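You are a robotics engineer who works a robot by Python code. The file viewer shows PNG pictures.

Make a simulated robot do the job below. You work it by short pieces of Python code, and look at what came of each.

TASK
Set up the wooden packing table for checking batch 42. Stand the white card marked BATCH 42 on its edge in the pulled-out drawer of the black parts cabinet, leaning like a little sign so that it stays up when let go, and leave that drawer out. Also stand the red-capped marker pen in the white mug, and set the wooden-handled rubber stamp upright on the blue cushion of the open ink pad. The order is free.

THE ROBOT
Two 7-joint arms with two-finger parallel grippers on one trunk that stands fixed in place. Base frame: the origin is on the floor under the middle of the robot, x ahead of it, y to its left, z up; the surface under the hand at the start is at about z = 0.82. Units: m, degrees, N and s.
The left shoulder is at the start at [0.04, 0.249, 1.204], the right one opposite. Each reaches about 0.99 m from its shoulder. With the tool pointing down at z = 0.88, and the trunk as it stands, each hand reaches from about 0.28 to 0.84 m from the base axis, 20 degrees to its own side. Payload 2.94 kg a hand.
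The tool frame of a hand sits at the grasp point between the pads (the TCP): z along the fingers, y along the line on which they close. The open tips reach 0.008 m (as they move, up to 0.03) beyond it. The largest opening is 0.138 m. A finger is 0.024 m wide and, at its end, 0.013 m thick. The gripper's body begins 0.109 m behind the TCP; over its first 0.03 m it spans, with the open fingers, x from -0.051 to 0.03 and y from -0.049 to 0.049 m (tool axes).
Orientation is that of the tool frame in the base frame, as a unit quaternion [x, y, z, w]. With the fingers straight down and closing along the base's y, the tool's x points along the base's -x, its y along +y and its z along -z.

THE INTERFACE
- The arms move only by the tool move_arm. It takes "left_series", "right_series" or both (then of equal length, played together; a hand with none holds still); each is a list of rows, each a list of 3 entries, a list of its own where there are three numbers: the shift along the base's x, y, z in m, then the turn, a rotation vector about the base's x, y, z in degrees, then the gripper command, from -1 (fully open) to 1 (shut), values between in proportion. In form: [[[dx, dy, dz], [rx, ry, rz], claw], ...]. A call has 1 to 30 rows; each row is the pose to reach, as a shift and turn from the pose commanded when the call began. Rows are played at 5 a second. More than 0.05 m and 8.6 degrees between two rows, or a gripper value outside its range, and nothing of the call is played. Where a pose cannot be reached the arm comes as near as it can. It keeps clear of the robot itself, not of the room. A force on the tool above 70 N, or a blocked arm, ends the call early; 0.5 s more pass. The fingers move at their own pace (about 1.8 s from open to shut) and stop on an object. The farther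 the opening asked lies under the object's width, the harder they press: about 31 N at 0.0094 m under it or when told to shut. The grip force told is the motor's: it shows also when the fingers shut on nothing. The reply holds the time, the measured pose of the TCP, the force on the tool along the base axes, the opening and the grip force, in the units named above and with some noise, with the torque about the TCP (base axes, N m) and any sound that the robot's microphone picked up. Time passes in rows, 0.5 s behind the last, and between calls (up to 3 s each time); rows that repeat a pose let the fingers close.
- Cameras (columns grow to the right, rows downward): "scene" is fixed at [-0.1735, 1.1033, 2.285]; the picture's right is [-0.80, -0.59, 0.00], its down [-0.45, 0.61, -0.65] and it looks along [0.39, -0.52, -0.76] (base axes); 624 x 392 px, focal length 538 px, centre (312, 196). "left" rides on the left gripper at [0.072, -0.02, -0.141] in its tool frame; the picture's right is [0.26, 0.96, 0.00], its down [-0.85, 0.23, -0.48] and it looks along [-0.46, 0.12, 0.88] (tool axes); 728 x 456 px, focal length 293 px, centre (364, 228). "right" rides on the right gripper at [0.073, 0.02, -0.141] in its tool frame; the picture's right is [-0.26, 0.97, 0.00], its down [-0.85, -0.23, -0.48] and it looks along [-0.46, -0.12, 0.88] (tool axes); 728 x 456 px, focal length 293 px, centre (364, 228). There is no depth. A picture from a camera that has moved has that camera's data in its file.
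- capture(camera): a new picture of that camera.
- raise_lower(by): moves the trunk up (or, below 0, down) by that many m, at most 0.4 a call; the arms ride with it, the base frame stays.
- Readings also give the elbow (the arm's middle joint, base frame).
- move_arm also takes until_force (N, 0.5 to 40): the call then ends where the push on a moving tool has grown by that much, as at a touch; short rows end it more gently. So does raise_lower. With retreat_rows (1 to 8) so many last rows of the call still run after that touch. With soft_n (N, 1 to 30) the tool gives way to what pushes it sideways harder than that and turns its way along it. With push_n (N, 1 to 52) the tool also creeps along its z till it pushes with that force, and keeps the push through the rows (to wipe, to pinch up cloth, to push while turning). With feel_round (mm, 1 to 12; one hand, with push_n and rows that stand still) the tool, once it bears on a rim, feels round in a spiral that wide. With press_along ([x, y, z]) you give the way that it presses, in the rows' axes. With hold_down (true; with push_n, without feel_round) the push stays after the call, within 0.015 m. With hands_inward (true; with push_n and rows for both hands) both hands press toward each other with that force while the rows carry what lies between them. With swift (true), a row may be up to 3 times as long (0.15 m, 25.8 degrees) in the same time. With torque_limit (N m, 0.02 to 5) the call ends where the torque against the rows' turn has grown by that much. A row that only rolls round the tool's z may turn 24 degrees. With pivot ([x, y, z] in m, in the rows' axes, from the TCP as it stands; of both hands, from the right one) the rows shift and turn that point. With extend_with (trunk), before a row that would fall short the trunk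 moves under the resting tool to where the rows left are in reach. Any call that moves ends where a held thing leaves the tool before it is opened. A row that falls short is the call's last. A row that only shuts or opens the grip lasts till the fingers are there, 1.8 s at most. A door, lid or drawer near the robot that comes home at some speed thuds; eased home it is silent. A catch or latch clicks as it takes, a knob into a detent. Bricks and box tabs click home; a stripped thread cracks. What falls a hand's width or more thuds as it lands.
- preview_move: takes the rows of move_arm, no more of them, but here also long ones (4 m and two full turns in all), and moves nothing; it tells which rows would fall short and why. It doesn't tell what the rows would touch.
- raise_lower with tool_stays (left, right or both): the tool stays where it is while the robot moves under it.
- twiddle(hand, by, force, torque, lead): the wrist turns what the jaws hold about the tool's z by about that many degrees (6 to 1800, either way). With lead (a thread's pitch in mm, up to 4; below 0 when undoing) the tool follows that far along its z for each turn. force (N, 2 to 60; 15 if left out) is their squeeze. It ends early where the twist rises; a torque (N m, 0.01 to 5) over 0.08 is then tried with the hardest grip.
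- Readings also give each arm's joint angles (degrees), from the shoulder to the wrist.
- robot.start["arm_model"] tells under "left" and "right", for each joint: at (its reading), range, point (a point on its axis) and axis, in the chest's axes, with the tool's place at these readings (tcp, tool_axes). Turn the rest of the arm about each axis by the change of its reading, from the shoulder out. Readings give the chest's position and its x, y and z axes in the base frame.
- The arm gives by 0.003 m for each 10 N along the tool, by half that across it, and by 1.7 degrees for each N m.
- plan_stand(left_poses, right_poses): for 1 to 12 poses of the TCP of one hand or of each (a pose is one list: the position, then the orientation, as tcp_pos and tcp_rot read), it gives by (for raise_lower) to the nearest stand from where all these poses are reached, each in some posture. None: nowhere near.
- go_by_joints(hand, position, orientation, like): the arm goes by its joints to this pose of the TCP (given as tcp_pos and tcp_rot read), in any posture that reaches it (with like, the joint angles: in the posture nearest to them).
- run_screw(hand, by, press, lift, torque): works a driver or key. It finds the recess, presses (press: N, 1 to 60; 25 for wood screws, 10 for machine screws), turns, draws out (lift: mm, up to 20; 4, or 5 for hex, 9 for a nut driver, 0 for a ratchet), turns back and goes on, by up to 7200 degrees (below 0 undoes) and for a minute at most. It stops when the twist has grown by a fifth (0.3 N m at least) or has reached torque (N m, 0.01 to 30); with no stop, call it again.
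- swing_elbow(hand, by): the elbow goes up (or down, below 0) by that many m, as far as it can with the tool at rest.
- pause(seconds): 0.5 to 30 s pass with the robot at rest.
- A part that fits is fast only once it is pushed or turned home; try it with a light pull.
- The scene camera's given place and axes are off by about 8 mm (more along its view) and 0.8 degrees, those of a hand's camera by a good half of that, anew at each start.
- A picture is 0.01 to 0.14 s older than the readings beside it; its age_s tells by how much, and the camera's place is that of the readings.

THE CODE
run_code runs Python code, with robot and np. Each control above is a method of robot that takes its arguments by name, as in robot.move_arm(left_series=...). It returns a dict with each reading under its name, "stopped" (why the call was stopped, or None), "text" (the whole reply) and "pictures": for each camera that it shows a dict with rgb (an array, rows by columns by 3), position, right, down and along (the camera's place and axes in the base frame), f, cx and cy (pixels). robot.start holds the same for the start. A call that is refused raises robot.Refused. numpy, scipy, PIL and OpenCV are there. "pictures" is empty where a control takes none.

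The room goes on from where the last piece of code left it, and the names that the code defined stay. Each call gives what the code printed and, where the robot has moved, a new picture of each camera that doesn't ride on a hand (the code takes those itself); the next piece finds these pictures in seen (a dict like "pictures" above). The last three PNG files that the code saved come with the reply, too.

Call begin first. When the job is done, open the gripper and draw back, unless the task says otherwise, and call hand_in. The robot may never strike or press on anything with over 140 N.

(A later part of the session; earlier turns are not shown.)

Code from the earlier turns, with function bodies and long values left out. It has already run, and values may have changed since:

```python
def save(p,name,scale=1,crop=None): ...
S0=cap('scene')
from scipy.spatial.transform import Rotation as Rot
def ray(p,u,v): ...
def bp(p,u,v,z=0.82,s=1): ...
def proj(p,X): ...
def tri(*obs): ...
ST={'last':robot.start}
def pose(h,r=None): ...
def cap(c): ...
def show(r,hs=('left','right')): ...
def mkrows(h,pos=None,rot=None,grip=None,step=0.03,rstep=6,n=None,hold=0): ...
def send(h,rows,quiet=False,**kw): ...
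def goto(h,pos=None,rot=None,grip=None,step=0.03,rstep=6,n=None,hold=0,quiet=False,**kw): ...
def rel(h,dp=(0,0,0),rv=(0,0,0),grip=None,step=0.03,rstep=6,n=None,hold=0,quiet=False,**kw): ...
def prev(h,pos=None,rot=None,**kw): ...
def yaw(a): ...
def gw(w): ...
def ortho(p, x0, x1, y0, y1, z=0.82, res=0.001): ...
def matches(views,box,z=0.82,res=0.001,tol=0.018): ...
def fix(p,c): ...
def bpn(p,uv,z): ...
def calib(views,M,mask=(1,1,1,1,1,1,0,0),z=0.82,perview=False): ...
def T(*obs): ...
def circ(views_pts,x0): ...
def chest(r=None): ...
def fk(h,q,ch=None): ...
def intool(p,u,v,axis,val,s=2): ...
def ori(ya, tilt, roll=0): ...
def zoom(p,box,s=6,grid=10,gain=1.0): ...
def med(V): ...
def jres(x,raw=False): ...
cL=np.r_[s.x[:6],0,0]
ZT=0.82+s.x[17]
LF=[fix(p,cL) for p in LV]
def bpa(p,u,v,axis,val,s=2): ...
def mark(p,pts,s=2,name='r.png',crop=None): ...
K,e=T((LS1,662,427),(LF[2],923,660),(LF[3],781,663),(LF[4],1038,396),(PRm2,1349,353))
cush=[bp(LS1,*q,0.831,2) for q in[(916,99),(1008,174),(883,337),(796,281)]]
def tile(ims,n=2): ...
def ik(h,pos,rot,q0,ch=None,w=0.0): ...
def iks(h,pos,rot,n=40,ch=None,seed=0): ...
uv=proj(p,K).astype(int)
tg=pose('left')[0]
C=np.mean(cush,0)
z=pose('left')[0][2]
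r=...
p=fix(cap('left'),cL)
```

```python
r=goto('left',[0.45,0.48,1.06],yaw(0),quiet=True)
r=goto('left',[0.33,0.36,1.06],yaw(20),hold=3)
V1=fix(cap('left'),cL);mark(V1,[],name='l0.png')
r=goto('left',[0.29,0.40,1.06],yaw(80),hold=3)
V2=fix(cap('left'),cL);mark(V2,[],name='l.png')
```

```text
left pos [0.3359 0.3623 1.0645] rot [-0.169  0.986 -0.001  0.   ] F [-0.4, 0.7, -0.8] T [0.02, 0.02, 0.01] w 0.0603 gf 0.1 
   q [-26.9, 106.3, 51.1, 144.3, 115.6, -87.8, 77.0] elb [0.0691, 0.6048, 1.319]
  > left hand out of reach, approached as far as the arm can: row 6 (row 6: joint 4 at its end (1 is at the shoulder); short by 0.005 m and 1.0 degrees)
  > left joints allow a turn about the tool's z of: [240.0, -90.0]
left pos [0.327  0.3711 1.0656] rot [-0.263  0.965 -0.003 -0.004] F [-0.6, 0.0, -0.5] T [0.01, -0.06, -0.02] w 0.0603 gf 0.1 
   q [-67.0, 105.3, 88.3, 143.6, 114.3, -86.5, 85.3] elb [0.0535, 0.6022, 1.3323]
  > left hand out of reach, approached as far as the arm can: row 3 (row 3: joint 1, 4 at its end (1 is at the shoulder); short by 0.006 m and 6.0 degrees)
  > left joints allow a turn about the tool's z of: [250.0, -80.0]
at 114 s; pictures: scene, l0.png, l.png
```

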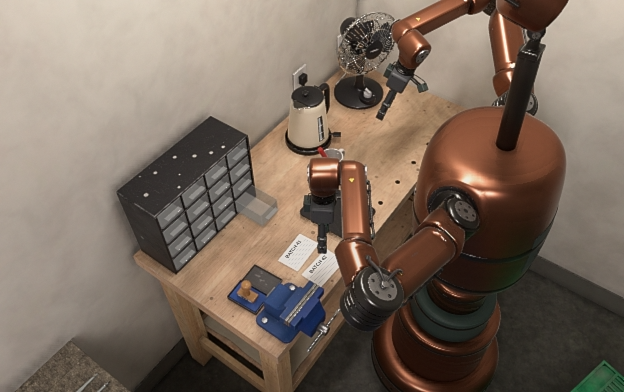

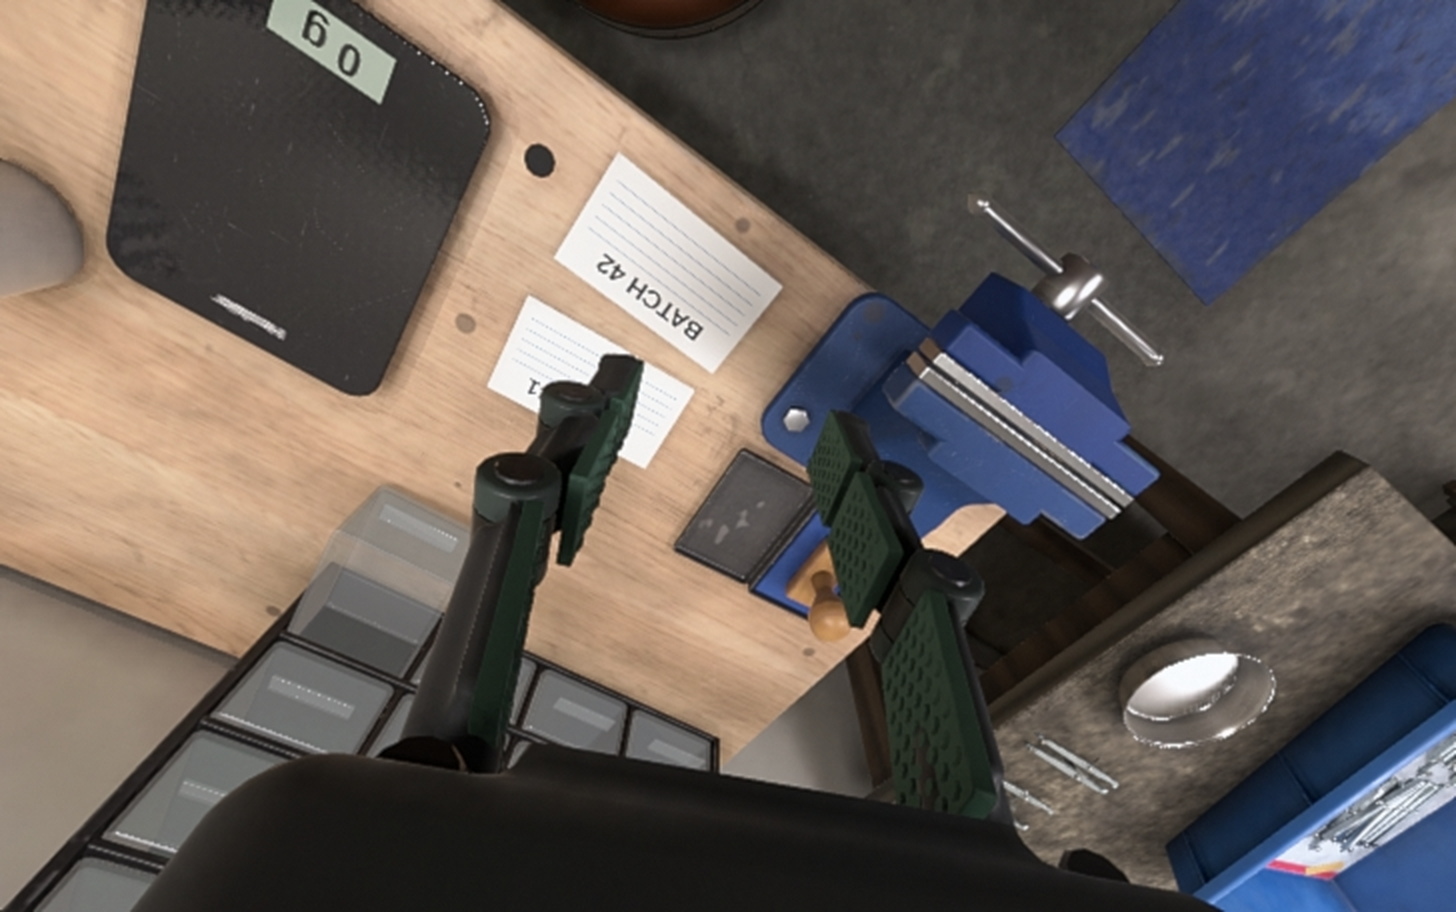

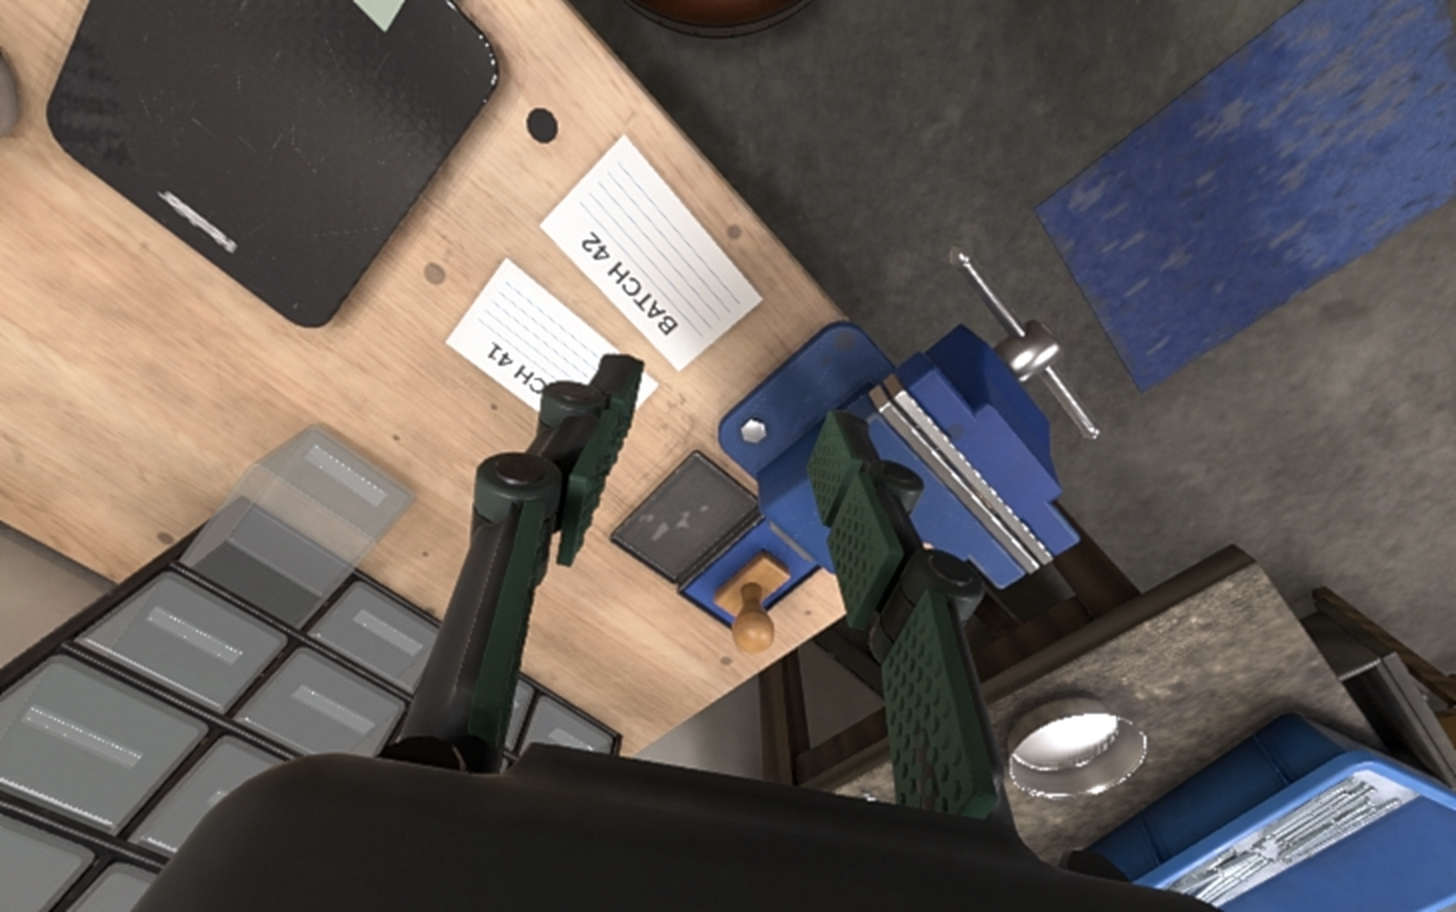

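```python
print('handle end',T((V1,977,205),(V2,958,257),(LF[3],1421,163)),T((V1,1156,359),(V2,1091,432),(S0,770/1.25,878/1.25)))
print('jaw',T((V1,995,272),(V2,962,324),(LF[3],1365,257)))
print('card',[bp(V2,*q,ZT,2) for q in[(625,135),(763,299),(681,371),(540,226)]],'edge',[bp(V2,*q,ZT,2) for q in[(590,24),(842,315)]])
print('scale',[bp(V2,*q,ZT+0.015,2) for q in[(497,80),(330,318)]])
def frame(zv,xv):
    z=np.array(zv,float);z/=np.linalg.norm(z);x=np.array(xv,float);x-=z*(x@z);x/=np.linalg.norm(x)
    return Rot.from_matrix(np.stack([x,np.cross(z,x),z],1))
def cardR(alpha,beta):
    # card axes u (text right), v (text up), n (face) when stood: u down, v to the right, n to the robot
    B=np.array([[0,0,-1],[0,-1,0],[-1,0,0]],float).T
    return Rot.from_euler('z',alpha,degrees=True)*Rot.from_euler('y',beta,degrees=True)*Rot.from_matrix(B)
Rflat=Rot.from_matrix(np.array([[0,-1,0],[1,0,0],[0,0,1]],float).T)
print(cardR(15,10).as_matrix())
cp,cRm=chest()
for cam in(1,-1):
  for psi in(-20,):
    zv=[np.cos(np.radians(psi)),np.sin(np.radians(psi)),0];Rpick=frame(zv,[0,cam,0])
    Rplace=cardR(15,10)*Rflat.inv()*Rpick
    print('cam',cam,'place axes',Rplace.as_matrix().T)
    for dz in(0,0.12):
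        ch=(cp+[0,0,dz],cRm)
        print(' dz',dz,'pick')
        for o in iks('left',[0.258,0.35,0.822],Rpick,24,ch)[:5]: print('  ',round(o[0]),np.round(o[1]),o[2])
        print(' place')
        for o in iks('left',[0.665,0.32,0.925],Rplace,24,ch)[:5]: print('  ',round(o[0]),np.round(o[1]),o[2])
```

```text
handle end (array([0.2184, 0.4444, 0.8648]), [0.001, 0.0009, 0.0008]) (array([0.2189, 0.5895, 0.8748]), [0.0005, 0.0005, 0.0001])
jaw (array([0.2363, 0.4863, 0.8486]), [0.0007, 0.0004, 0.0006])
card [array([0.3123, 0.2673, 0.8189]), array([0.3186, 0.3944, 0.8189]), array([0.3943, 0.3914, 0.8189]), array([0.3887, 0.2632, 0.8189])] edge [array([0.2859, 0.2189, 0.8189]), array([0.2876, 0.4393, 0.8189])]
scale [array([0.341 , 0.2031, 0.8339]), array([0.528 , 0.2042, 0.8339])]
[[-0.1677  0.2588 -0.9513]
 [-0.0449 -0.9659 -0.2549]
 [-0.9848 -0.      0.1736]]
cam 1 place axes [[ 0.2461 -0.2881  0.9254]
 [-0.9513 -0.2549  0.1736]
 [ 0.1858 -0.923  -0.3368]]
 dz 0 pick
   20 [  24.   79. -119.  107. -101.  -95.   62.] [0.1155 0.606  1.1095]
   18 [  27.   78. -123.  107. -100.  -97.   62.] [0.1275 0.603  1.1068]
   17 [-49.   4.  14. 109. -46.  55. -34.] [-0.2451  0.2478  0.9532]
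   17 [ -49.   63.  -30.  126.   48.   49. -116.] [-0.1673  0.5487  1.1081]
   15 [  29.   79. -130.  129.   75.   97. -139.] [0.1295 0.6055 1.1185]
 place
   45 [  65.   68.  -99.   60.   11.   70. -114.] [0.2984 0.5356 1.1647]
   44 [  56.   66.  -81.   57.   -2.   71. -107.] [0.2861 0.5383 1.1324]
   44 [  67.   68. -103.   61.   14.   70. -115.] [0.3018 0.5339 1.1719]
   41 [ 47.  62. -59.  53. -20.  74. -98.] [0.2756 0.5315 1.089 ]
   40 [  69.   68. -107.   61.   17.   70. -117.] [0.3055 0.5318 1.1794]
 dz 0.12 pick
   39 [ -23.   62.  -60.  105.   57.   66. -120.] [-0.0744  0.5591  1.1465]
   27 [ -39.   44.  -31.  100.   28.   51. -100.] [-0.179   0.4755  1.1172]
   25 [-41.   8.   7.  87. -35.  59. -53.] [-0.2075  0.2802  1.0395]
   23 [-43.  22.  -9.  92. -11.  51. -70.] [-0.2192  0.3585  1.0713]
   23 [  12.   65. -105.   84. -102.  -92.   70.] [0.0863 0.5717 1.1349]
 place
   38 [  58.   53. -107.   40.   21.   77. -123.] [0.3252 0.4823 1.1996]
   36 [  56.   53. -102.   38.   16.   77. -121.] [0.3207 0.4828 1.1916]
   35 [  60.   53. -112.   41.   25.   77. -125.] [0.3296 0.4811 1.2066]
   30 [  62.   53. -117.   42.   29.   77. -126.] [0.3336 0.4796 1.2124]
   24 [  44.   44.  -50.   26.  -31.   85. -108.] [0.3039 0.4566 1.1313]
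cam -1 place axes [[-0.2461  0.2881 -0.9254]
 [ 0.9513  0.2549 -0.1736]
 [ 0.1858 -0.923  -0.3368]]
 dz 0 pick
   31 [   4.   82.  -92.  108. -108.  -84. -115.] [0.0526 0.6142 1.1193]
   26 [  13.   81. -104.  108. -105.  -89. -116.] [0.0794 0.6122 1.1159]
   24 [  18.   81. -110.  107. -104.  -91. -117.] [0.0953 0.6099 1.1134]
   17 [-46.  67. -35. 127.  53.  53.  60.] [-0.1413  0.5667  1.1163]
   16 [-50.   7.  11. 110. -42.  52. 142.] [-0.2524  0.2644  0.9621]
 place
   43 [  68.   68. -104.   61.   15.   70.   64.] [0.3029 0.5333 1.1741]
   43 [ 51.  64. -69.  55. -12.  72.  78.] [0.2793 0.5359 1.1077]
   41 [ 48.  62. -61.  53. -18.  74.  81.] [0.2762 0.5325 1.0925]
   40 [ 46.  60. -54.  52. -24.  75.  84.] [0.2741 0.5281 1.0786]
   38 [ 43.  58. -45.  50. -31.  77.  86.] [0.2727 0.5216 1.0631]
 dz 0.12 pick
   40 [ -11.   65.  -68.   85. -120.  -75. -104.] [-0.0113  0.5729  1.1416]
   38 [ -9.  67. -80. 106.  67.  76.  54.] [-0.0077  0.5784  1.151 ]
   35 [-31.  56. -48. 104.  48.  59.  65.] [-0.1162  0.5363  1.1391]
   30 [   3.   66.  -90.   84. -109.  -85. -108.] [0.0478 0.5764 1.1393]
   24 [-42.   7.  21. 103. 134. -58. -29.] [-0.215   0.2834  1.0464]
 place
   37 [  58.   53. -105.   39.   19.   77.   58.] [0.3234 0.4825 1.1964]
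   35 [ 55.  52. -96.  37.  11.  77.  60.] [0.3169 0.4823 1.1839]
   32 [ 51.  51. -85.  34.   1.  78.  64.] [0.3106 0.4793 1.1689]
   30 [ 49.  49. -76.  32.  -7.  80.  66.] [0.307  0.4747 1.157 ]
   29 [ 40.  42. -11.  48. 114. -86. -82.] [0.2889 0.462  1.1195]
at 114 s; pictures: none, as the robot has not moved
```

```python
r=goto('left',[0.42,0.34,1.03],yaw(0))
r=robot.raise_lower(by=0.15);ST['last']=r;show(r);print(chest())
for o in iks('left',[0.31,0.30,0.846],yaw(8),24)[:6]: print('  ',round(o[0]),np.round(o[1]),o[2])
```

```text
left pos [0.4211 0.3406 1.0305] rot [-0.001  1.     0.002  0.002] F [-0.5, 0.4, 0.4] T [0.01, 0.0, -0.02] w 0.0599 gf 0.0 
   q [-51.0, 123.7, 61.4, 132.1, 109.9, -73.6, 55.8] elb [0.1524, 0.5627, 1.3768]
  > left joints allow a turn about the tool's z of: [230.0, -130.0]
left pos [0.421  0.3402 1.1793] rot [-0.002  1.     0.002  0.002] F [-0.3, -0.3, -0.4] T [0.0, 0.01, -0.01] w 0.0599 gf 0.1 
   q [-31.1, 137.4, 32.9, 128.9, 120.3, -59.2, 48.1] elb [0.1452, 0.5033, 1.5983]
right pos [ 0.4491 -0.1686  1.2474] rot [-0.087  0.987  0.011  0.131] F [-0.8, 0.3, -0.1] T [0.01, -0.04, -0.02] w 0.0599 gf 0.1 
   q [85.9, 70.0, -59.4, 119.0, -85.6, 91.0, -121.4] elb [0.2965, -0.5162, 1.4492]
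(array([0.0056, 0.001 , 1.3529]), array([[ 0.9999,  0.    ,  0.0145],
       [ 0.    ,  1.    ,  0.0003],
       [-0.0145, -0.0003,  0.9999]]))
   26 [  63.   72. -104.  118. -118.   51. -102.] [0.2557 0.5554 1.3331]
   26 [  52.   73.  -91.  118. -119.   57. -107.] [0.2256 0.5704 1.3053]
   26 [  45.   73.  -82.  118. -119.   60. -110.] [0.2067 0.5769 1.2868]
   26 [  26.   71.  -59.  118. -122.   71. -117.] [0.1559 0.5834 1.234 ]
   10 [ -0.  54. -39. 134.  38. -92.  64.] [0.0458 0.5396 1.1148]
   2 [ -11.   19.  -16.  130.   16. -113.   31.] [-0.023   0.363   0.9976]
at 118 s; pictures: scene
```

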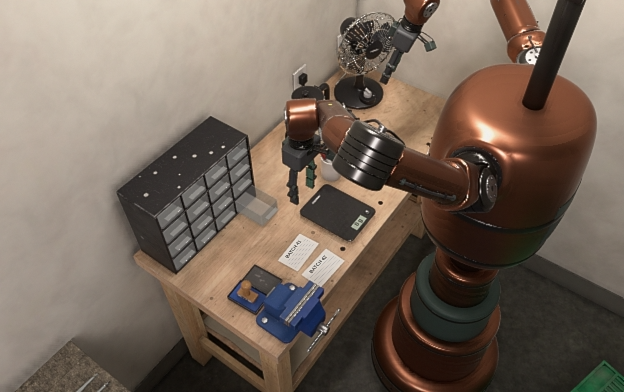

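```python
qn=np.array(r['left_joint angles'])
tH=np.array([0.41,0.32,1.05])
q1,e=ik('left',tH,yaw(0),np.array([70,85,-75,130,85,-75,60.]));print(q1,e)
for s_ in np.linspace(0,1,9):
    a=fk('left',qn+(q1-qn)*s_);print(a[0],a[1][:,2],a[2][3])
```

```text
[ 63.9704  86.713  -74.4908 138.8174  83.2051 -74.5165  67.3584] 9.831471955046533e-12
[0.42   0.3402 1.18  ] [ 0.0031  0.0052 -1.    ] [0.1452 0.502  1.6003]
[0.4146 0.3997 1.1889] [ 0.054   0.0305 -0.9981] [0.1026 0.53   1.5887]
[0.4043 0.4388 1.1822] [ 0.0804  0.0258 -0.9964] [0.0714 0.5567 1.5635]
[0.3958 0.4558 1.1622] [ 0.0876 -0.0009 -0.9961] [0.0552 0.58   1.529 ]
[0.3926 0.4514 1.1345] [ 0.0796 -0.0375 -0.9961] [0.0558 0.5982 1.4905]
[0.3948 0.4291 1.1055] [ 0.0595 -0.069  -0.9958] [0.073  0.6093 1.4538]
[0.4001 0.3947 1.0802] [ 0.0329 -0.0805 -0.9962] [0.1043 0.6119 1.4243]
[0.4056 0.3557 1.0615] [ 0.0089 -0.0597 -0.9982] [0.1459 0.6053 1.4064]
[0.41 0.32 1.05] [ 0. -0. -1.] [0.1926 0.5892 1.4029]
at 118 s; pictures: none, as the robot has not moved
```

```python
r=robot.go_by_joints(hand='left',position=list(map(float,tH)),orientation=[0,1,0,0],like=list(map(float,q1)));ST['last']=r;show(r,('left',))
cc=np.array([[0.3142,0.2675],[0.3202,0.3941],[0.397,0.3908],[0.3901,0.2632]]);cc=np.c_[cc,[ZT]*4]
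c0=cc.mean(0);print(c0)
prev('left',[0.31,0.30,0.846],yaw(8))
r=goto('left',[0.368,0.328,0.90],yaw(-3),grip=gw(0.04),hold=3)
p=fix(cap('left'),cL);mark(p,list(cc),name='l.png')
```

```text
left pos [0.4105 0.3208 1.0502] rot [-0.002  1.    -0.001  0.002] F [-0.7, 0.2, 0.7] T [-0.03, -0.02, -0.01] w 0.0603 gf 0.2 
   q [61.2, 86.6, -70.9, 138.9, 83.2, -75.7, 67.3] elb [0.1897, 0.5901, 1.3962]
[0.3554 0.3289 0.8189]
every row is in reach
left pos [0.3665 0.3263 0.8993] rot [ 0.027  1.     0.001 -0.003] F [0.3, -0.4, -0.6] T [-0.02, -0.01, 0.02] w 0.0404 gf 0.1 
   q [45.8, 79.6, -82.5, 134.7, 57.8, -65.3, 69.3] elb [0.1869, 0.5925, 1.316]
  > left joints allow a turn about the tool's z of: [250.0, -110.0]
at 125 s; pictures: scene, l.png
```

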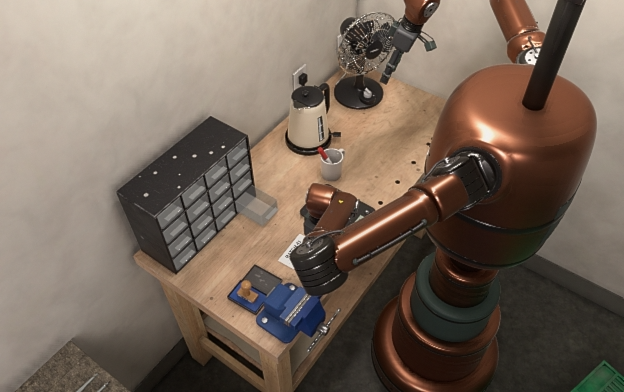

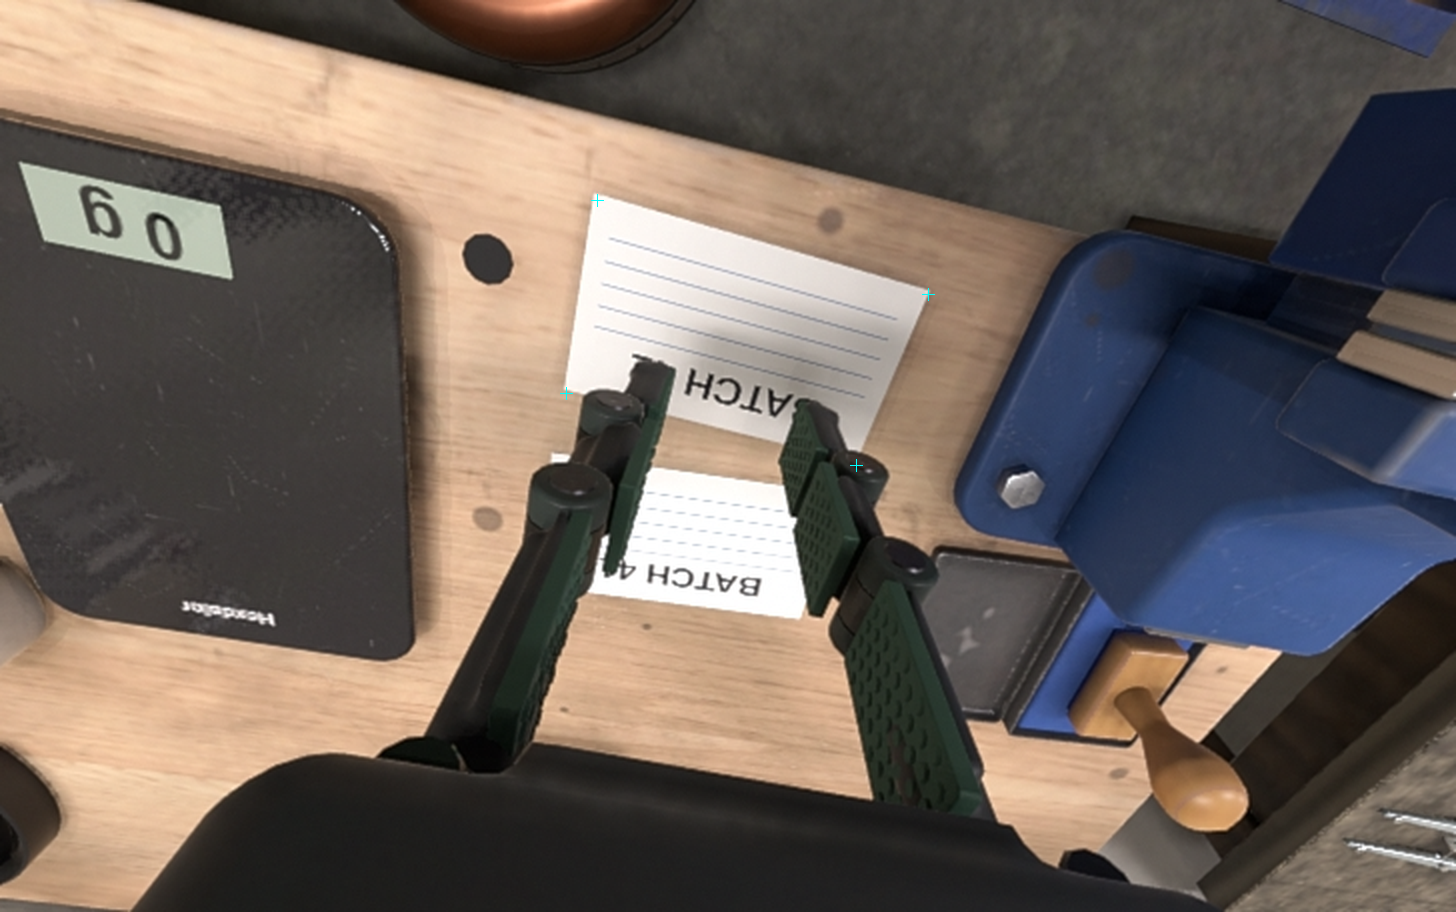

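```python
print('card',[bp(p,*q,ZT,2) for q in[(597,194),(930,289),(565,390)]],'edge',[bp(p,*q,ZT,2) for q in[(300,45),(600,117),(1060,226)]])
r=goto('left',[0.368,0.329,0.858],yaw(-3),step=0.012,hold=2,quiet=True)
r=rel('left',[0,0,-0.02],step=0.0015,until_force=2.5)
zc=pose('left')[0][2]
p0=fix(cap('left'),cL);mark(p0,list(cc),name='l0.png',crop=(180,0,600,300))
r=rel('left',n=4,push_n=4)
r=rel('left',[-0.024,-0.014,0],[0,0,5],n=10,hold=1,push_n=4)
p=fix(cap('left'),cL);mark(p,list(cc),name='l.png',crop=(180,0,600,300))
```

```text
card [array([0.3122, 0.2672, 0.8189]), array([0.3183, 0.3939, 0.8189]), array([0.3888, 0.2624, 0.8189])] edge [array([0.289 , 0.1704, 0.8189]), array([0.2886, 0.2656, 0.8189]), array([0.2873, 0.4314, 0.8189])]
left pos [0.3681 0.3305 0.851 ] rot [0.027 1.    0.    0.002] F [-0.3, -0.8, 0.7] T [0.04, -0.01, -0.03] w 0.0404 gf 0.1 
   q [41.7, 75.6, -83.8, 128.9, 52.5, -62.1, 68.8] elb [0.1928, 0.586, 1.2894]
STOPPED stopped in row 7 (left hand): the force on the tool changed by as much as was asked; the commanded pose now lies on the row's line, as far along as the tool got
  > left joints allow a turn about the tool's z of: [270.0, -110.0]
  > stopped in row 7 (left hand): the force on the tool changed by as much as was asked; the commanded pose now lies on the row's line, as far along as the tool got
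left pos [0.3681 0.33   0.8509] rot [0.027 1.    0.001 0.002] F [0.0, 0.4, 3.3] T [0.05, 0.02, 0.0] w 0.0404 gf 0.0 
   q [41.7, 75.5, -83.8, 128.8, 52.5, -62.2, 68.9] elb [0.1904, 0.5873, 1.2871]
  > left joints allow a turn about the tool's z of: [270.0, -110.0]
left pos [0.3446 0.3174 0.8524] rot [-0.015  1.     0.     0.002] F [2.4, 0.9, 4.4] T [0.01, 0.0, 0.01] w 0.0399 gf 0.1 
   q [38.8, 75.3, -83.5, 132.5, 48.1, -64.2, 77.4] elb [0.1814, 0.5873, 1.2763]
  > left joints allow a turn about the tool's z of: [280.0, -150.0]
at 131 s; pictures: scene, l0.png, l.png
```

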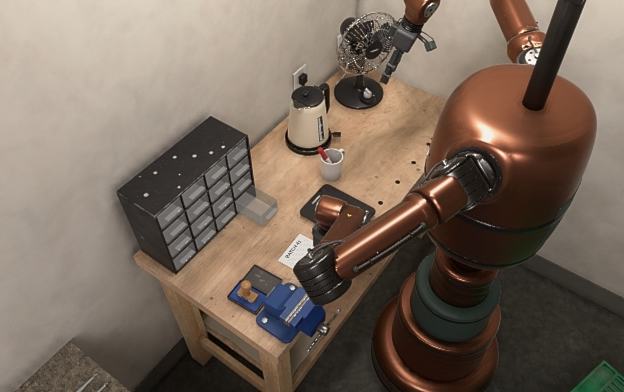

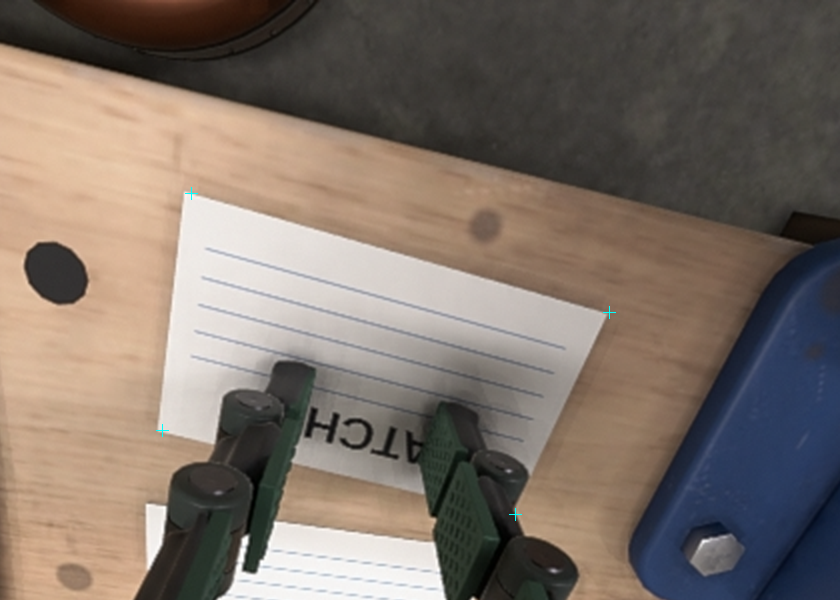

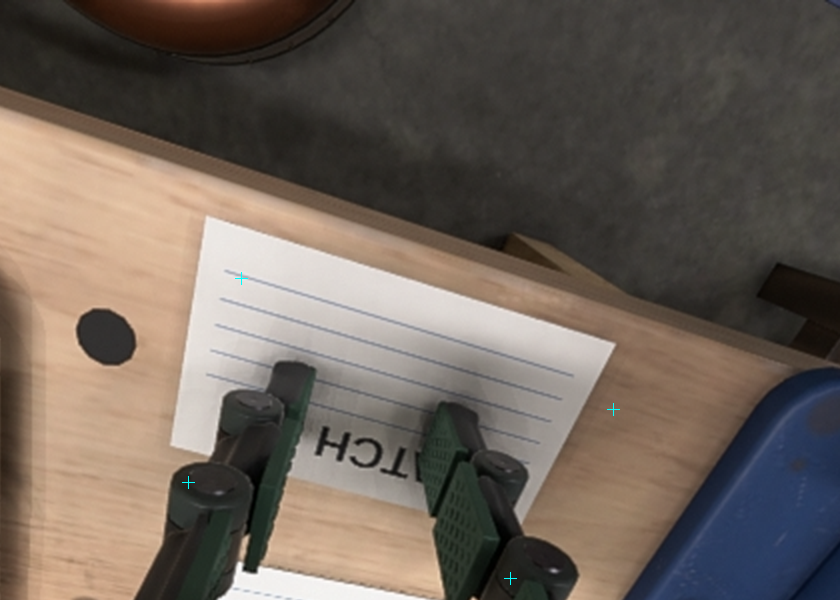

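```python
def cardfit(p,pts,z=None,off=(0,0),s=2):
    # pts: dict corner->pixel; corners: BR (near right), BL, TL, TR
    z=ZT+0.001 if z is None else z
    mod={'BR':(-0.038,-0.0635),'BL':(-0.038,0.0635),'TL':(0.038,0.0635),'TR':(0.038,-0.0635)}
    A=np.array([mod[k] for k in pts]);B=np.array([bp(p,u+off[0]*s,v+off[1]*s,z,s)[:2] for u,v in pts.values()])
    a=A-A.mean(0);b=B-B.mean(0);th=np.arctan2((a[:,0]*b[:,1]-a[:,1]*b[:,0]).sum(),(a*b).sum())
    Rm=np.array([[np.cos(th),-np.sin(th)],[np.sin(th),np.cos(th)]]);c=B.mean(0)-Rm@A.mean(0)
    print('centre',c,'ang',round(np.degrees(th),1),'res',np.abs(A@Rm.T+c-B).max().round(4),{k:(Rm@np.array(v)+c) for k,v in mod.items()})
    return c,np.degrees(th)
cardfit(p0,{'BR':(185,192),'BL':(609,314),'TR':(159,431)},off=(180,0))
cardfit(p,{'BR':(206,216),'BL':(615,345),'TR':(171,446)},off=(180,0))
print('edge',[bp(p,360+u,v,ZT,2) for u,v in[(10,108),(300,208),(740,358)]])
```

```text
centre [0.3553 0.3277] ang -2.9 res 0.0006 {'BR': array([0.3141, 0.2663]), 'BL': array([0.3206, 0.3931]), 'TL': array([0.3965, 0.3892]), 'TR': array([0.39  , 0.2624])}
centre [0.3381 0.3189] ang 0.1 res 0.0007 {'BR': array([0.3002, 0.2553]), 'BL': array([0.3   , 0.3823]), 'TL': array([0.376 , 0.3824]), 'TR': array([0.3762, 0.2554])}
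edge [array([0.289 , 0.2012, 0.8189]), array([0.2903, 0.2795, 0.8189]), array([0.2923, 0.4235, 0.8189])]
at 131 s; pictures: none, as the robot has not moved
```

```python
r=rel('left',[0,0,0.008],n=2,quiet=True)
r=goto('left',[0.362,0.319,0.859],yaw(0),step=0.008,hold=1,quiet=True)
r=rel('left',[0,0,-0.014],step=0.0015,until_force=2.5,quiet=True)
r=rel('left',n=4,push_n=5,quiet=True)
r=rel('left',[-0.028,-0.012,0],[0,0,7],n=16,hold=1,push_n=5)
p=fix(cap('left'),cL);mark(p,[],name='l.png',crop=(180,0,600,300))
```

```text
left pos [0.3372 0.3084 0.8517] rot [-0.062  0.998 -0.001  0.002] F [2.7, 1.3, 5.0] T [0.08, -0.05, 0.02] w 0.0405 gf 0.0 
   q [37.0, 74.6, -82.0, 133.5, 47.1, -65.7, 83.5] elb [0.1794, 0.5858, 1.2718]
  > left joints allow a turn about the tool's z of: [290.0, -140.0]
at 140 s; pictures: scene, l.png
```

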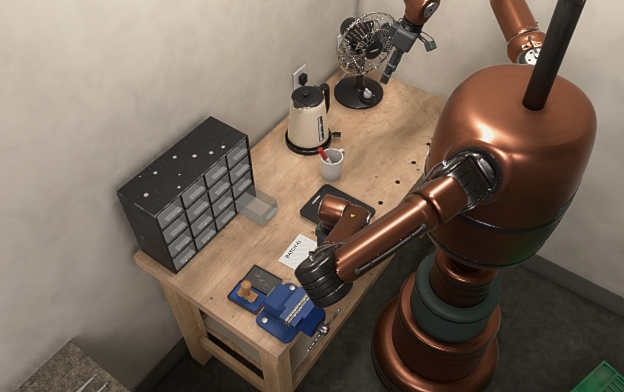

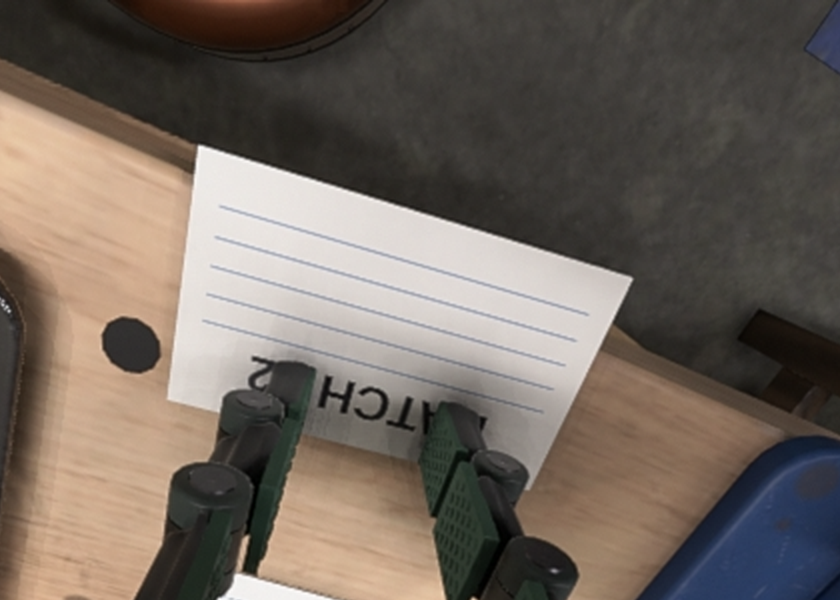

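```python
c,a=cardfit(p,{'BR':(198,145),'BL':(633,278),'TR':(168,400)},off=(180,0))
print('edge',[bp(p,360+u,v,ZT,2) for u,v in[(10,97),(190,172),(610,350),(770,440)]])
dx=0.3015-c[0];print(dx)
r=rel('left',[dx,-0.004,0],[0,0,8.5-a],n=10,hold=1,push_n=5)
p=fix(cap('left'),cL);mark(p,[],name='l.png',crop=(180,0,600,300))
```

```text
centre [0.3132 0.3045] ang 6.8 res 0.0004 {'BR': array([0.283 , 0.2369]), 'BL': array([0.2679, 0.363 ]), 'TL': array([0.3433, 0.3721]), 'TR': array([0.3585, 0.246 ])}
edge [array([0.2908, 0.1884, 0.8189]), array([0.2902, 0.2359, 0.8189]), array([0.2892, 0.3701, 0.8189]), array([0.2953, 0.4379, 0.8189])]
-0.011681024740924029
left pos [0.3264 0.3043 0.8523] rot [-0.077  0.997 -0.002  0.001] F [2.7, 0.6, 4.8] T [0.05, -0.03, -0.03] w 0.0399 gf 0.0 
   q [35.5, 74.6, -81.9, 135.1, 45.2, -66.4, 86.5] elb [0.1718, 0.5885, 1.2674]
  > left joints allow a turn about the tool's z of: [290.0, -140.0]
at 142 s; pictures: scene, l.png
```

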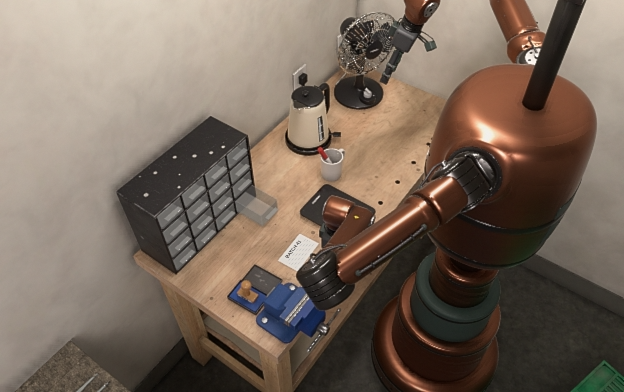

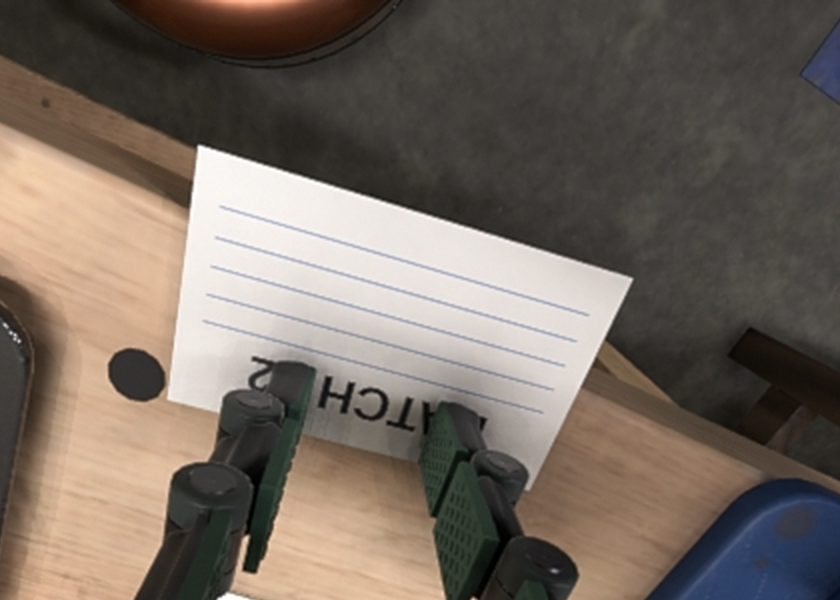

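```python
r=rel('left',[0,0,0.006],n=6,quiet=True)
r=rel('left',[0,0,0.03],n=3,quiet=True)
r=goto('left',[0.36,0.30,0.93],yaw(8),grip=gw(0.09),hold=4)
p=fix(cap('left'),cL);PC=p;mark(p,[],name='l.png')
```

```text
left pos [0.361  0.2992 0.9316] rot [-0.068  0.998  0.    -0.003] F [-0.3, 0.6, 0.5] T [0.03, 0.01, 0.0] w 0.0902 gf 0.0 
   q [44.5, 78.6, -76.2, 139.6, 59.8, -71.8, 83.3] elb [0.1891, 0.5893, 1.3112]
  > left joints allow a turn about the tool's z of: [260.0, -90.0]
at 146 s; pictures: scene, l.png
```

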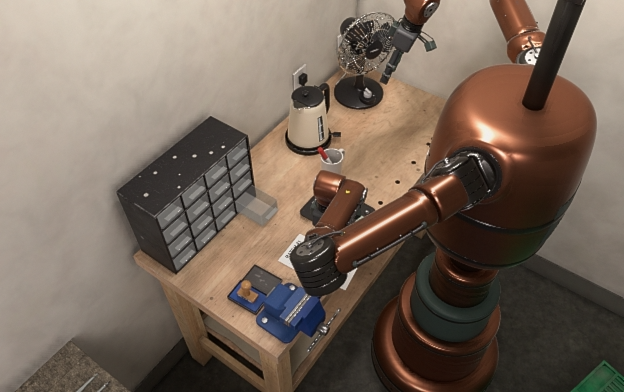

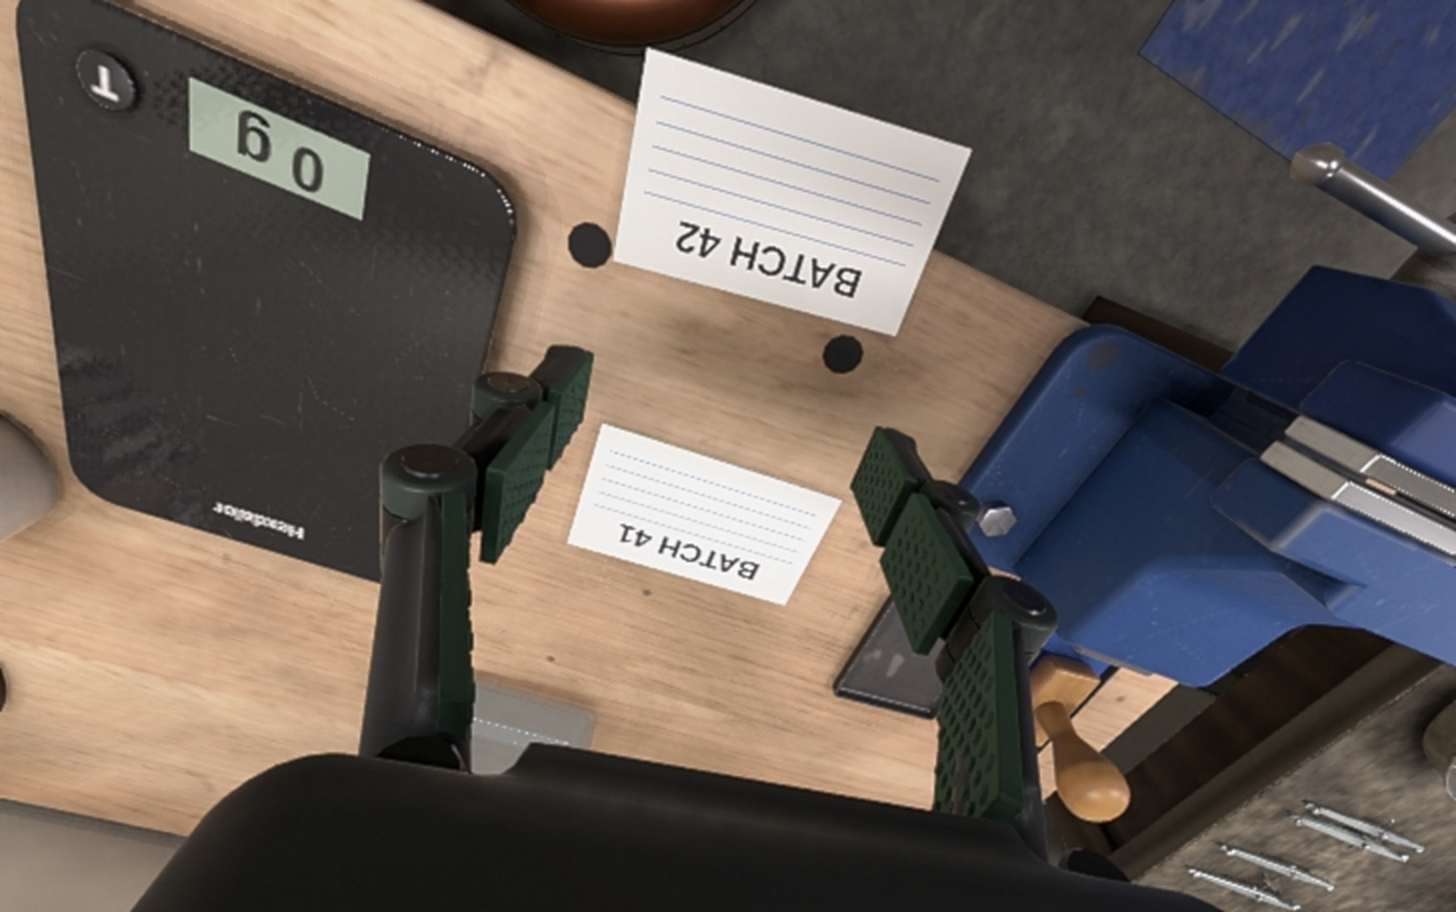

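```python
c,a=cardfit(p,{'BR':(647,47),'BL':(972,150),'TR':(614,261),'TL':(895,336)})
print('edge',[bp(p,u,v,ZT,2) for u,v in[(440,10),(636,105),(935,249),(1085,322)]])
psi=a-20
Rpick=frame([np.cos(np.radians(psi)),np.sin(np.radians(psi)),0],[0,-1,0])
r=goto('left',[0.38,0.32,0.99],yaw(45),grip=gw(0.045))
Rmid=frame([0.7,-0.14,-0.7],[-0.2,-1,0])
prev('left',[0.37,0.32,0.97],Rmid)
r=goto('left',[0.37,0.32,0.97],Rmid)
prev('left',[0.25,0.34,0.92],Rpick)
```

```text
centre [0.2977 0.2979] ang 8.4 res 0.0007 {'BR': array([0.2694, 0.2296]), 'BL': array([0.2509, 0.3552]), 'TL': array([0.3261, 0.3663]), 'TR': array([0.3446, 0.2407])}
edge [array([0.2875, 0.158 , 0.8189]), array([0.2877, 0.231 , 0.8189]), array([0.2876, 0.3629, 0.8189]), array([0.2878, 0.4411, 0.8189])]
left pos [0.3787 0.3227 0.9898] rot [-0.385  0.923  0.002  0.002] F [-0.1, -0.6, 0.6] T [-0.02, 0.02, 0.01] w 0.0447 gf 0.0 
   q [47.4, 84.6, -68.7, 141.0, 70.7, -73.9, 115.2] elb [0.1753, 0.5982, 1.3513]
  > left joints allow a turn about the tool's z of: [290.0, -60.0]
left hand would fall short: row 5, 6, 7, 8, 9, 10 (row 5: joint 4, 6 at its end (1 is at the shoulder); short by 0.003 m and 6.0 degrees; another posture of the arm reaches the last pose; with extend_with the robot looks for a place from which the rows are in reach)
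left pos [0.3766 0.3216 0.9806] rot [-0.478  0.864 -0.124  0.097] F [1.1, -0.2, 0.8] T [0.04, -0.01, -0.01] w 0.0447 gf 0.0 
   q [-4.0, 23.2, -1.4, 143.7, 31.4, -115.1, 83.1] elb [0.0209, 0.3969, 1.0049]
  > left hand out of reach, approached as far as the arm can: row 5 (row 5: joint 4, 6 at its end (1 is at the shoulder); short by 0.003 m and 6.0 degrees)
  > left joints allow a turn about the tool's z of: [250.0, -90.0]
left hand would fall short: row 1, 2, 3, 4, 5, 6, 7, 8, 9, 10, 11, 12, 13 (row 1: joint 4, 6 at its end (1 is at the shoulder); short by 0.01 m and 5.0 degrees; another posture of the arm reaches the last pose; with extend_with the robot looks for a place from which the rows are in reach)
at 150 s; pictures: scene
```

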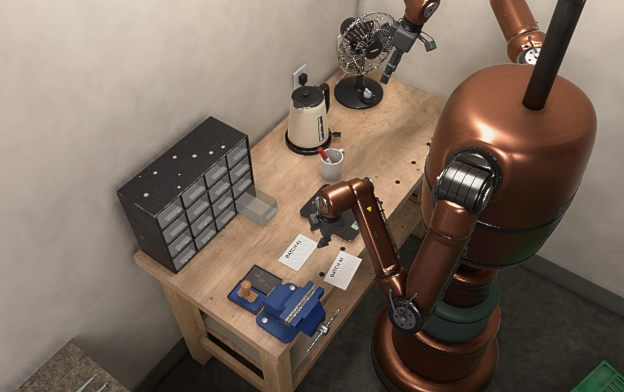

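```python
def sgo(h,pos=None,rot=None,grip=None,step=0.03,rstep=6,n=None,hold=0,quiet=False,**kw):
    rows=mkrows(h,pos,rot,grip,step,rstep,n,hold)
    t=robot.preview_move(**{h+'_series':rows})['text']
    if 'every row is in reach' not in t: raise RuntimeError(t)
    return send(h,rows,quiet,**kw)
def simj(h,q1,n=9):
    qn=np.array(ST['last'][h+'_joint angles'])
    for s_ in np.linspace(0,1,n):
        a=fk(h,qn+(q1-qn)*s_);print('tcp',a[0],'z',a[1][:,2].round(2),'cam',(a[0]+a[1]@[0.072,-0.02,-0.141]).round(3),'wr',a[2][5].round(3),'el',a[2][3].round(3))
tP=np.array([0.22,0.37,0.93])
sol=iks('left',tP,Rpick,30)
for o in sol[:10]: print('  ',round(o[0]),np.round(o[1]),o[2])
q1,e=ik('left',tP,Rpick,np.array([-10,65,-70,125,60,75,55.]));print(q1,e);simj('left',q1)
```

```text
24 [ -42.   63.  -34.  102. -128.  -62. -103.] [-0.1534  0.5587  1.2265]
   24 [  -0.   75.  -96.  101. -102.  -91. -117.] [0.0186 0.6013 1.2231]
   23 [-41.  67. -48. 121.  62.  63.  52.] [-0.1459  0.5668  1.2372]
   23 [   1.   74.  -98.  101. -101.  -92. -117.] [0.0246 0.601  1.2222]
   20 [ -46.   59.  -26.  103. -134.  -57.  -99.] [-0.1789  0.5421  1.2226]
   18 [  11.   75. -113.  123.   78.   97.   41.] [0.0555 0.6018 1.228 ]
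   15 [-51.  54. -32. 119.  48.  51.  62.] [-0.2173  0.5133  1.2216]
   14 [  14.   72. -115.  100.  -95. -101. -118.] [0.0717 0.5945 1.213 ]
   14 [ -52.   50.  -13.  105. -148.  -49.  -88.] [-0.2258  0.4998  1.2107]
   13 [-53.   2.  11. 103. -38.  52. 134.] [-0.2673  0.2314  1.1046]
[-16.9597  75.8525 -78.9982 122.472   71.9172  80.6184  45.1535] 2.256449565415766e-15
tcp [0.3756 0.3218 0.9805] z [ 0.29 -0.12 -0.95] cam [0.313 0.267 1.117] wr [0.302 0.352 1.225] el [0.023 0.396 1.007]
tcp [0.4187 0.2385 0.9697] z [ 0.41 -0.34 -0.84] cam [0.32  0.224 1.094] wr [0.312 0.326 1.187] el [0.012 0.43  1.023]
tcp [0.4226 0.1577 0.962 ] z [ 0.45 -0.57 -0.69] cam [0.307 0.186 1.069] wr [0.308 0.304 1.139] el [0.001 0.462 1.044]
tcp [0.4013 0.1003 0.9581] z [ 0.45 -0.75 -0.5 ] cam [0.28  0.161 1.042] wr [0.286 0.292 1.085] el [-0.009  0.492  1.068]
tcp [0.3714 0.0786 0.9557] z [ 0.48 -0.83 -0.29] cam [0.245 0.154 1.016] wr [0.249 0.291 1.031] el [-0.019  0.52   1.096]
tcp [0.3428 0.0972 0.9497] z [ 0.58 -0.81 -0.13] cam [0.206 0.168 0.992] wr [0.195 0.305 0.983] el [-0.028  0.545  1.127]
tcp [0.3143 0.1558 0.9377] z [ 0.73 -0.69 -0.03] cam [0.165 0.202 0.97 ] wr [0.128 0.332 0.946] el [-0.035  0.567  1.162]
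tcp [0.2766 0.2501 0.9258] z [ 0.88 -0.48 -0.  ] cam [0.12  0.256 0.953] wr [0.05  0.372 0.927] el [-0.04   0.586  1.2  ]
tcp [0.22 0.37 0.93] z [ 0.98 -0.2   0.  ] cam [0.067 0.328 0.95 ] wr [-0.032  0.422  0.93 ] el [-0.042  0.601  1.24 ]
at 150 s; pictures: none, as the robot has not moved
```

```python
tM=np.array([0.46,0.29,0.94]);Rmid=frame([0.75,-0.08,-0.65],[-0.1,-1,0])
sol=iks('left',tM,Rmid,30)
for o in sol[:10]: print('  ',round(o[0]),np.round(o[1]),o[2])
qM,e=ik('left',tM,Rmid,np.array([20,60,-60,130,20,-30,130.]));print(qM,e);simj('left',qM)
```

```text
15 [  51.   78. -112.  129.  -26.  -58. -150.] [0.197  0.5852 1.3144]
   14 [  41.   78. -100.  130.  -25.  -56. -156.] [0.1717 0.5926 1.2936]
   12 [-11.  49. -34. 132.  -6. -55. 144.] [-0.0176  0.5192  1.0951]
   11 [-17.  21. -16. 133.   2. -62. 109.] [-0.0671  0.374   1.0097]
   11 [ -17.    6.   15.  127. -153.   66. -110.] [-0.0628  0.2908  0.9889]
   11 [ -16.    3.   16.  127. -153.   66. -113.] [-0.0605  0.2738  0.9868]
   10 [ -16.   29.    2.  128. -154.   59.  -83.] [-0.0544  0.4308  1.033 ]
   8 [ -2.  63. -47. 131. -12. -54. 164.] [0.0346 0.5705 1.159 ]
   7 [  28.   77.  -84.  130.  -22.  -55. -165.] [0.1375 0.5975 1.2636]
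   5 [ -12.  -18.   30.  128. -155.   73. -136.] [-0.0214  0.1458  0.9938]
[ -4.7719  58.8731 -42.8898 131.1401 -10.6043 -54.1058 158.0887] 3.450967301615191e-13
tcp [0.3756 0.3218 0.9805] z [ 0.29 -0.12 -0.95] cam [0.313 0.267 1.117] wr [0.302 0.352 1.225] el [0.023 0.396 1.007]
tcp [0.4012 0.3268 0.9786] z [ 0.37 -0.06 -0.93] cam [0.337 0.261 1.109] wr [0.307 0.341 1.217] el [0.023 0.42  1.018]
tcp [0.4241 0.3299 0.9769] z [ 0.44 -0.   -0.9 ] cam [0.357 0.256 1.101] wr [0.31  0.331 1.207] el [0.022 0.443 1.031]
tcp [0.4435 0.3305 0.9753] z [ 0.52  0.04 -0.85] cam [0.372 0.251 1.094] wr [0.31  0.321 1.195] el [0.022 0.465 1.045]
tcp [0.4588 0.3281 0.9729] z [ 0.59  0.06 -0.81] cam [0.382 0.246 1.086] wr [0.307 0.314 1.18 ] el [0.021 0.486 1.061]
tcp [0.4691 0.3224 0.9691] z [ 0.65  0.05 -0.76] cam [0.386 0.241 1.078] wr [0.301 0.308 1.163] el [0.02  0.506 1.079]
tcp [0.4735 0.3136 0.9628] z [ 0.7   0.03 -0.71] cam [0.384 0.236 1.069] wr [0.293 0.306 1.145] el [0.02  0.525 1.098]
tcp [0.4708 0.3024 0.9533] z [ 0.74 -0.02 -0.67] cam [0.375 0.231 1.059] wr [0.281 0.306 1.127] el [0.019 0.542 1.118]
tcp [0.46 0.29 0.94] z [ 0.75 -0.08 -0.65] cam [0.359 0.228 1.047] wr [0.266 0.311 1.108] el [0.018 0.558 1.14 ]
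at 150 s; pictures: none, as the robot has not moved
```

```python
def gj(h,q,pos=None,rot=None):
    if pos is None:
        t_,R_,_=fk(h,q);pos=t_;rot=Rot.from_matrix(R_)
    r=robot.go_by_joints(hand=h,position=list(map(float,pos)),orientation=list(map(float,rot.as_quat())),like=list(map(float,q)));ST['last']=r;show(r,(h,));return r
qn=np.array(ST['last']['left_joint angles'])
r=gj('left',qn+(q1-qn)*0.5)
```

```text
left pos [0.3727 0.0783 0.9558] rot [-0.208  0.777 -0.574  0.156] F [0.6, -0.2, 0.3] T [0.02, 0.02, 0.01] w 0.0447 gf 0.0 
   q [-10.8, 49.3, -40.1, 133.3, 50.5, -17.5, 64.7] elb [-0.0218, 0.5198, 1.0975]
at 153 s; pictures: scene
```

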